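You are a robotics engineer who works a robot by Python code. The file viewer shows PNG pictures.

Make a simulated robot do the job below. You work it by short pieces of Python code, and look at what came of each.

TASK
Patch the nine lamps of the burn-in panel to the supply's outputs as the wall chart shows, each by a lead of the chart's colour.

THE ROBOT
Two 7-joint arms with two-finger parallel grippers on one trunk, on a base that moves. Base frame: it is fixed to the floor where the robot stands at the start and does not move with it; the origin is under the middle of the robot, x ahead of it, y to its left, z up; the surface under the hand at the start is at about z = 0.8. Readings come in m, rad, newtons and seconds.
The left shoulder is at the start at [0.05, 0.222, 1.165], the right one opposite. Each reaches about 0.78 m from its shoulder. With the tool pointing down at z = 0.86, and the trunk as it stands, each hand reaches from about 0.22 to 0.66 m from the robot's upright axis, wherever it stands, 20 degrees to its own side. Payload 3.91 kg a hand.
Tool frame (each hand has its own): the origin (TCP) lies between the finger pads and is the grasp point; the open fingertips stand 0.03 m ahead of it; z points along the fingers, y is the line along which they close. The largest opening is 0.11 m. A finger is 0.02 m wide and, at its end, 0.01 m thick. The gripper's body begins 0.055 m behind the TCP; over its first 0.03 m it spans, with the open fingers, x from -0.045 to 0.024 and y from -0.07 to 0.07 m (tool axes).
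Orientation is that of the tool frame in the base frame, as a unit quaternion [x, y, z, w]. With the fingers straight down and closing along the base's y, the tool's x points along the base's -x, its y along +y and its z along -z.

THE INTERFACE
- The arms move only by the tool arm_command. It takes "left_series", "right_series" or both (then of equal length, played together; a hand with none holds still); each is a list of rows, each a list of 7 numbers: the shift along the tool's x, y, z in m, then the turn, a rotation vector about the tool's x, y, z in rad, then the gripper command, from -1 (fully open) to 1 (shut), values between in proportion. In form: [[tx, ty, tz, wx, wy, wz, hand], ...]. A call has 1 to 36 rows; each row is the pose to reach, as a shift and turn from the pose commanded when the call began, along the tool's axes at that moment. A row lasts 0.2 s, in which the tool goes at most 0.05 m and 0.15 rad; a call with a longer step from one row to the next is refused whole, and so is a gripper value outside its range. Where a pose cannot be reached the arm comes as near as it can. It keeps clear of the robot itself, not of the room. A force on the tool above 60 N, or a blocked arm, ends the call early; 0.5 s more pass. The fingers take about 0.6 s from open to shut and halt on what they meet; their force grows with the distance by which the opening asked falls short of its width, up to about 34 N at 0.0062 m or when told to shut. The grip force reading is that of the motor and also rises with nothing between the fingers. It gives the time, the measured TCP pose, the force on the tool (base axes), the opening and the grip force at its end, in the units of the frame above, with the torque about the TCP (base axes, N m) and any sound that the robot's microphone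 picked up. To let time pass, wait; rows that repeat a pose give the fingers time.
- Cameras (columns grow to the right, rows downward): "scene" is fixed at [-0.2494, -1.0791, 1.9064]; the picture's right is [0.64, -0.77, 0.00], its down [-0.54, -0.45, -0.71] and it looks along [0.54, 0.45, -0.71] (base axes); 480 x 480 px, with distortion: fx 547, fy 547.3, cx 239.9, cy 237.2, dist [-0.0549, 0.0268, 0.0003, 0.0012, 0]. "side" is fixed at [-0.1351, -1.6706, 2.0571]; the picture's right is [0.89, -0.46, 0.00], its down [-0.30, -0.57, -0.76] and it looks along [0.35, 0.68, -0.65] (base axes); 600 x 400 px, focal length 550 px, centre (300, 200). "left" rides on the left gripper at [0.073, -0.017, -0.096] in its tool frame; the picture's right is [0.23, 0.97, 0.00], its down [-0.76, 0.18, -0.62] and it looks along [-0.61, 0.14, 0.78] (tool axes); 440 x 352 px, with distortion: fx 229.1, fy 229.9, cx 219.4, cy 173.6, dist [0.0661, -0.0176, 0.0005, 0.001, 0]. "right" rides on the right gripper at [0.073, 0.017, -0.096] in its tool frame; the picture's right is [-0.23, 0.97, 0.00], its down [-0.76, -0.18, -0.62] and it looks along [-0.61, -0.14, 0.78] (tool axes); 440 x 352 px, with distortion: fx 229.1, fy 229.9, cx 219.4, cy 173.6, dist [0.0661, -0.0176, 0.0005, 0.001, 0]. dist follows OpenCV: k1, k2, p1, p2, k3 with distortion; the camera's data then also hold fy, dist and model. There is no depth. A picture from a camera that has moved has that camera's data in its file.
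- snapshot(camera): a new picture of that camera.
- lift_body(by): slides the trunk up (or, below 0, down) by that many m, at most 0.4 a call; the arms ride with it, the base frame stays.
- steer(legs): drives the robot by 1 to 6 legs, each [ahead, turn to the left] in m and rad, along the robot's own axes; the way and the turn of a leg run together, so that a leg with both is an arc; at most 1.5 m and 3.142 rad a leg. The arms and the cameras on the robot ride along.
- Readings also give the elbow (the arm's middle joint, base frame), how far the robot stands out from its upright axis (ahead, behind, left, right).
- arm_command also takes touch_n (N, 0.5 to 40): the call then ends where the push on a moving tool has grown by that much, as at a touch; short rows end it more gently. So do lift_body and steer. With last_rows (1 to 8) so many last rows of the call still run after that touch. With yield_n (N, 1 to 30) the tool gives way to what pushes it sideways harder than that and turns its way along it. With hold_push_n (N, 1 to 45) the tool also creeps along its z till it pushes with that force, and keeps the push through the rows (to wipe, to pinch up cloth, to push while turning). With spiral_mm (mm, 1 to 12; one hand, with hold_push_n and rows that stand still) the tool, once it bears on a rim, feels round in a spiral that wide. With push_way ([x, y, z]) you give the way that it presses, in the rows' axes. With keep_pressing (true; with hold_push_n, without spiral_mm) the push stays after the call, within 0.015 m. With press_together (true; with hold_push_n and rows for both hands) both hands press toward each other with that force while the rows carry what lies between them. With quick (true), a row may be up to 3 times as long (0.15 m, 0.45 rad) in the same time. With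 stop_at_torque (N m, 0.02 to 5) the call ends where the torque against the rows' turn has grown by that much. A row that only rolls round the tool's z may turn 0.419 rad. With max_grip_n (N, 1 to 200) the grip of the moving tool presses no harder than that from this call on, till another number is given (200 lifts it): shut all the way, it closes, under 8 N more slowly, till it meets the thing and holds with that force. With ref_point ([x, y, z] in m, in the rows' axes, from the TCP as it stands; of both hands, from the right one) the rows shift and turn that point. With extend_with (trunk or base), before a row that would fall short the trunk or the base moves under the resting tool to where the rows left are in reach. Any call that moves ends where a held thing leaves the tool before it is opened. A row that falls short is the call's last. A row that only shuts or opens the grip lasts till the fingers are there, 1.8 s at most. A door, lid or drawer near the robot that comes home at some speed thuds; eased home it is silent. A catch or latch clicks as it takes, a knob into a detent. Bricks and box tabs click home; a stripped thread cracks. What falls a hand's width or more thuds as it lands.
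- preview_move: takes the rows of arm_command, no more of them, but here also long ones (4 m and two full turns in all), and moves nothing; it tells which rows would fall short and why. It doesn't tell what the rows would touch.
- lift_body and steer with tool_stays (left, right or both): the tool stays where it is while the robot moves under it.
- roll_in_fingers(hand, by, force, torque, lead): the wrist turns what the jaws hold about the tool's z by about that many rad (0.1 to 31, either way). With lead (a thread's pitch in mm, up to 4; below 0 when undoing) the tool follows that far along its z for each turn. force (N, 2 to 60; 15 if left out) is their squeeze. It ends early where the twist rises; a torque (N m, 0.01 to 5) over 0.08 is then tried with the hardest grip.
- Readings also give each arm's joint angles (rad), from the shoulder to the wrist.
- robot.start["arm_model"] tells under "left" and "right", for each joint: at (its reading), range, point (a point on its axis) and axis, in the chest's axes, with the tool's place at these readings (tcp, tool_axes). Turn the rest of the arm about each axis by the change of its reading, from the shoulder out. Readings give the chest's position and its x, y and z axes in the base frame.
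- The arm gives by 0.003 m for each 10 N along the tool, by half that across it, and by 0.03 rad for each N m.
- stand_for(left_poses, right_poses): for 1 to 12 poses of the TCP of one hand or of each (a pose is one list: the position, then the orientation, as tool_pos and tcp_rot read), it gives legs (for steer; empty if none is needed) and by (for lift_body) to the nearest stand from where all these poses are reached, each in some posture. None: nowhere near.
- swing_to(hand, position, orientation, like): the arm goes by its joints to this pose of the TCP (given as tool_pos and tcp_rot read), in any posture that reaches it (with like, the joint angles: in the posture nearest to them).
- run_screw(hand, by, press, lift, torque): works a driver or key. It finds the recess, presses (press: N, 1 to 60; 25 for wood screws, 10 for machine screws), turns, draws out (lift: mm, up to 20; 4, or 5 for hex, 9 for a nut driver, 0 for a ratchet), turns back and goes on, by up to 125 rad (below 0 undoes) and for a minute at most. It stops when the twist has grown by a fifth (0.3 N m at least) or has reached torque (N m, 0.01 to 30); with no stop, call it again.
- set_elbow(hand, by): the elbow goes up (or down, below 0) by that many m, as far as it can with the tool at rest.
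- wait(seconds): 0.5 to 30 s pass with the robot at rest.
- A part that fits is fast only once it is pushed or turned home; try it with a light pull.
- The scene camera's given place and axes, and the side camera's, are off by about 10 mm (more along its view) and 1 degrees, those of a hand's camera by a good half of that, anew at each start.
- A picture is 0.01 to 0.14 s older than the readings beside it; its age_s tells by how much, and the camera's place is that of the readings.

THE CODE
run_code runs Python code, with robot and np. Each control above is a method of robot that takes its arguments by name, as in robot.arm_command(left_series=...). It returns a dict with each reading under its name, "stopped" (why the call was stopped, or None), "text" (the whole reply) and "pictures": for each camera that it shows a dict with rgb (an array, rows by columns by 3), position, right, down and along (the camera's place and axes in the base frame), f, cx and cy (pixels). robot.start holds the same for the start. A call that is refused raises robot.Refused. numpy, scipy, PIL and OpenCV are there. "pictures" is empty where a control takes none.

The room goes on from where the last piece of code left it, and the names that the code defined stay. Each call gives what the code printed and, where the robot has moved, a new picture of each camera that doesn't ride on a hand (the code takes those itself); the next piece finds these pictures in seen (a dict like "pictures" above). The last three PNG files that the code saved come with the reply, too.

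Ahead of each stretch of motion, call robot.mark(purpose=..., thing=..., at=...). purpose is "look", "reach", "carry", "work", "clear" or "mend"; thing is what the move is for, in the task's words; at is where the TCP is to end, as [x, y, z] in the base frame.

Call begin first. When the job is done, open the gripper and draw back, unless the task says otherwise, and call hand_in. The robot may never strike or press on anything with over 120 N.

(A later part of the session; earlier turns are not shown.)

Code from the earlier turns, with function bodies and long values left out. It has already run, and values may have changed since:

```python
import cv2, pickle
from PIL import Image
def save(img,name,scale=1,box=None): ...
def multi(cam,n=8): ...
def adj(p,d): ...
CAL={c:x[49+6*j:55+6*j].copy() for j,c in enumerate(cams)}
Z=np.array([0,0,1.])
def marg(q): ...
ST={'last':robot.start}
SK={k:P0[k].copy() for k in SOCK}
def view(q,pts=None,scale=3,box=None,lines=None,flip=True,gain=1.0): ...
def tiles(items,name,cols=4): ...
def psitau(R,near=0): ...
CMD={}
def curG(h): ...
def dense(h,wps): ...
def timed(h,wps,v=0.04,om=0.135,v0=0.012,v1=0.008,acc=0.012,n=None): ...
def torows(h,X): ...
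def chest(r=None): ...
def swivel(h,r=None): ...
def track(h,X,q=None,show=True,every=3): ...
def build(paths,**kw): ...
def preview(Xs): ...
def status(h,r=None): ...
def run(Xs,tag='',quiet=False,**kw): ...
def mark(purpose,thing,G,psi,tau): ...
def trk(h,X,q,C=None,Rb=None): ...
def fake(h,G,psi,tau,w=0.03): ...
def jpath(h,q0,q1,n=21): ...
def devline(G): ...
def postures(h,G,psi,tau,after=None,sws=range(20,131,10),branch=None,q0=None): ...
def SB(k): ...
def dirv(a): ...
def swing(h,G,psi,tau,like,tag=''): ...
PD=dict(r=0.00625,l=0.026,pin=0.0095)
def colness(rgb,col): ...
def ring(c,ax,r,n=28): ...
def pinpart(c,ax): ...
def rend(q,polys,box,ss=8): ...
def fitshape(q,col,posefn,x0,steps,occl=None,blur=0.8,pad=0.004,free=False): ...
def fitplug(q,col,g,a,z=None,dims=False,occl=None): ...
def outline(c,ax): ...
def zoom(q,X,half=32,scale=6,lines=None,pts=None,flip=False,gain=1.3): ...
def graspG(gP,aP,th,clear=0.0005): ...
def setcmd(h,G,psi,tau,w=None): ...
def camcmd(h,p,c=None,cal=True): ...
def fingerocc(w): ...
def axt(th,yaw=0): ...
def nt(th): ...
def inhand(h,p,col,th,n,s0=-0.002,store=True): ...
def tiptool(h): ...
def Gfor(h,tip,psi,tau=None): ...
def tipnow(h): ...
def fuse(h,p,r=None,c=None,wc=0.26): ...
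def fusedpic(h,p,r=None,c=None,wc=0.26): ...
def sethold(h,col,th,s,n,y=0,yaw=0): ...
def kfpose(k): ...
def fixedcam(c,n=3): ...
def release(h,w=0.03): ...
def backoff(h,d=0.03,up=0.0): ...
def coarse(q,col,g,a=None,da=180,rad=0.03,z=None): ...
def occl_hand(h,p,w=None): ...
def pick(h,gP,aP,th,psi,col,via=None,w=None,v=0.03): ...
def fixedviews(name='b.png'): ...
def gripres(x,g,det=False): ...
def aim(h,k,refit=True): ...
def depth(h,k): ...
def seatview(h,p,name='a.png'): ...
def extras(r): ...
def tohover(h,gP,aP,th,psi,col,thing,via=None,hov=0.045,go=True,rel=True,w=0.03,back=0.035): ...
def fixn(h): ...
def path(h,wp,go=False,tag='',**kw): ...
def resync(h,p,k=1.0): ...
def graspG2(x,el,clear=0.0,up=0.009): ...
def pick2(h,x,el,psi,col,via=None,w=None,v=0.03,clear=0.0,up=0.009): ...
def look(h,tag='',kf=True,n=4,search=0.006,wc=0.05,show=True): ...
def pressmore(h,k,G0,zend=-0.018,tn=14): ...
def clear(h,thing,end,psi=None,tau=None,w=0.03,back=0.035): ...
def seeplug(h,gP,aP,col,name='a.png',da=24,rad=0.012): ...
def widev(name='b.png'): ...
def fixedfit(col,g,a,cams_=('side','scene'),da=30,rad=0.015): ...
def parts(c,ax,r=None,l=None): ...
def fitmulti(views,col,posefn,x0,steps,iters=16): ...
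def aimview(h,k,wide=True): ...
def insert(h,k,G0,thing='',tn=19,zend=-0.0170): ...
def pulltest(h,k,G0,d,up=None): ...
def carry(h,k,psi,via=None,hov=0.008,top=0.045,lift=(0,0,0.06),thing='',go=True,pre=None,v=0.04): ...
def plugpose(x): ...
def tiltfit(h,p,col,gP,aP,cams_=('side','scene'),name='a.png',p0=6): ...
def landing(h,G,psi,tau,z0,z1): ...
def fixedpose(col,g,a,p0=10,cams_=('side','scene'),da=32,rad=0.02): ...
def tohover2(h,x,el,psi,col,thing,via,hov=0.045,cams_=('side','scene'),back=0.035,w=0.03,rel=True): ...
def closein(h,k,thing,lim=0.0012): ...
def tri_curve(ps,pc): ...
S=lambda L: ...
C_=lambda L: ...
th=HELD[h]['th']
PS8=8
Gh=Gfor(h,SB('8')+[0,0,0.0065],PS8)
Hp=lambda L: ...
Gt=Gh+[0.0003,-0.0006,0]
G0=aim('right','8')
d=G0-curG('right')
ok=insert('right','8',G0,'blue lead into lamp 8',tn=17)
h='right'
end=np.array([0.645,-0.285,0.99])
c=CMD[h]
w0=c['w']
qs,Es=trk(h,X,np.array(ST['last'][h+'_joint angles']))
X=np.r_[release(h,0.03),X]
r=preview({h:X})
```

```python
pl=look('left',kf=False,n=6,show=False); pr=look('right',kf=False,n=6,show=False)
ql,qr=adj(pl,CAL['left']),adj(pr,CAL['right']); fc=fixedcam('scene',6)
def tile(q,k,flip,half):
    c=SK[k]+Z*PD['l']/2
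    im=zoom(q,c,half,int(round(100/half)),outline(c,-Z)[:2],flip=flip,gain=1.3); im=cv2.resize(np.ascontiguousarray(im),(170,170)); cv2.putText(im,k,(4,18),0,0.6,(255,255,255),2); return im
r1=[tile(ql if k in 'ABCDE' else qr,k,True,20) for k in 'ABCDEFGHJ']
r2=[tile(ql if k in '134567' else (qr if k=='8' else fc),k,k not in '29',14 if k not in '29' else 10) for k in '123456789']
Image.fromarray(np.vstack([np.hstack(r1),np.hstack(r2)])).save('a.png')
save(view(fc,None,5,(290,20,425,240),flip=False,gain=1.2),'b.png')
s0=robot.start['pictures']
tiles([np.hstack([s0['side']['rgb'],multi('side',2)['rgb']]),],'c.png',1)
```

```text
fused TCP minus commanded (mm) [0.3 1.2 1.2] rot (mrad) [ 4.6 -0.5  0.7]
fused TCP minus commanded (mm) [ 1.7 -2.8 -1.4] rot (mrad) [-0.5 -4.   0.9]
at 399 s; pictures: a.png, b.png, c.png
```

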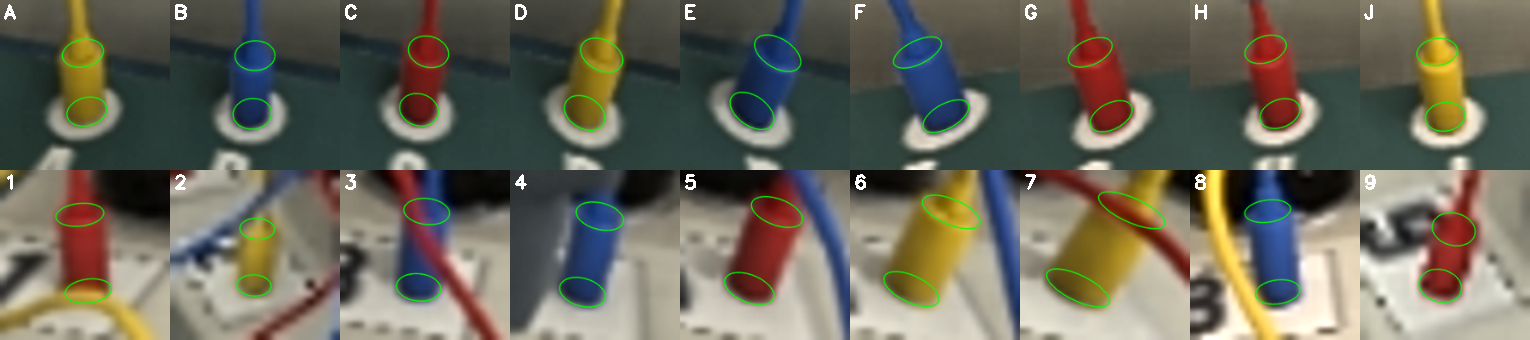

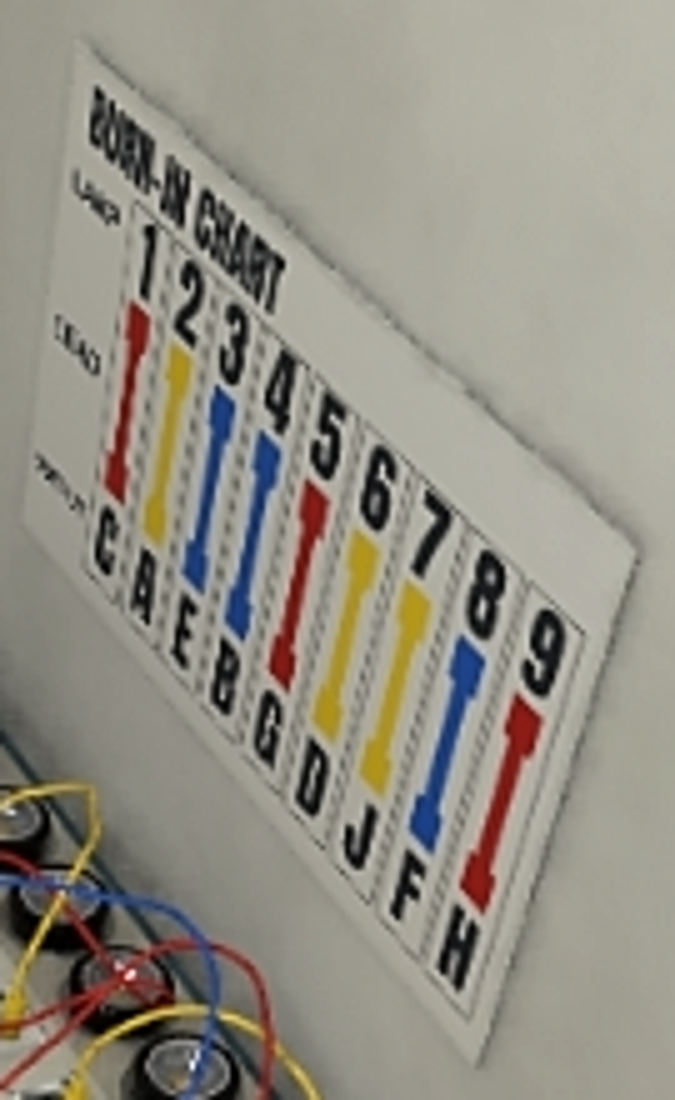

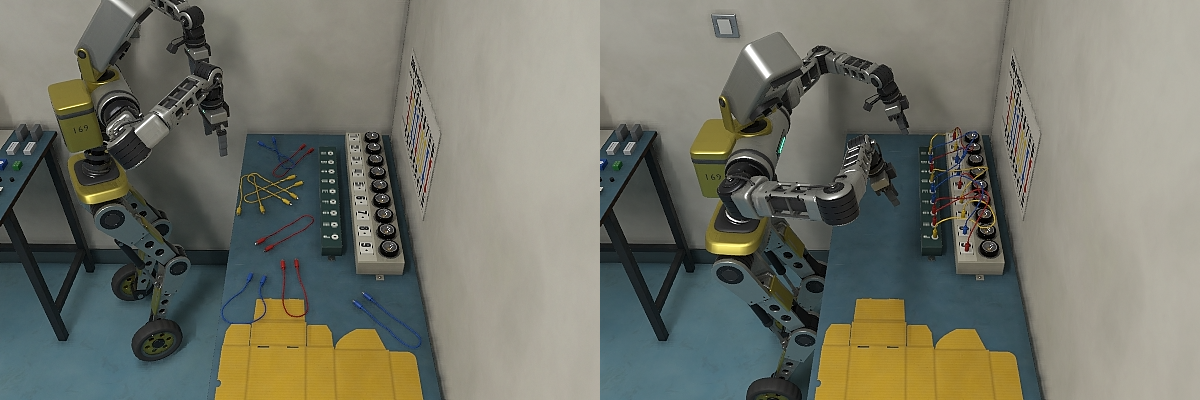

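Request:
hand_in()

```text
Handed in.
```

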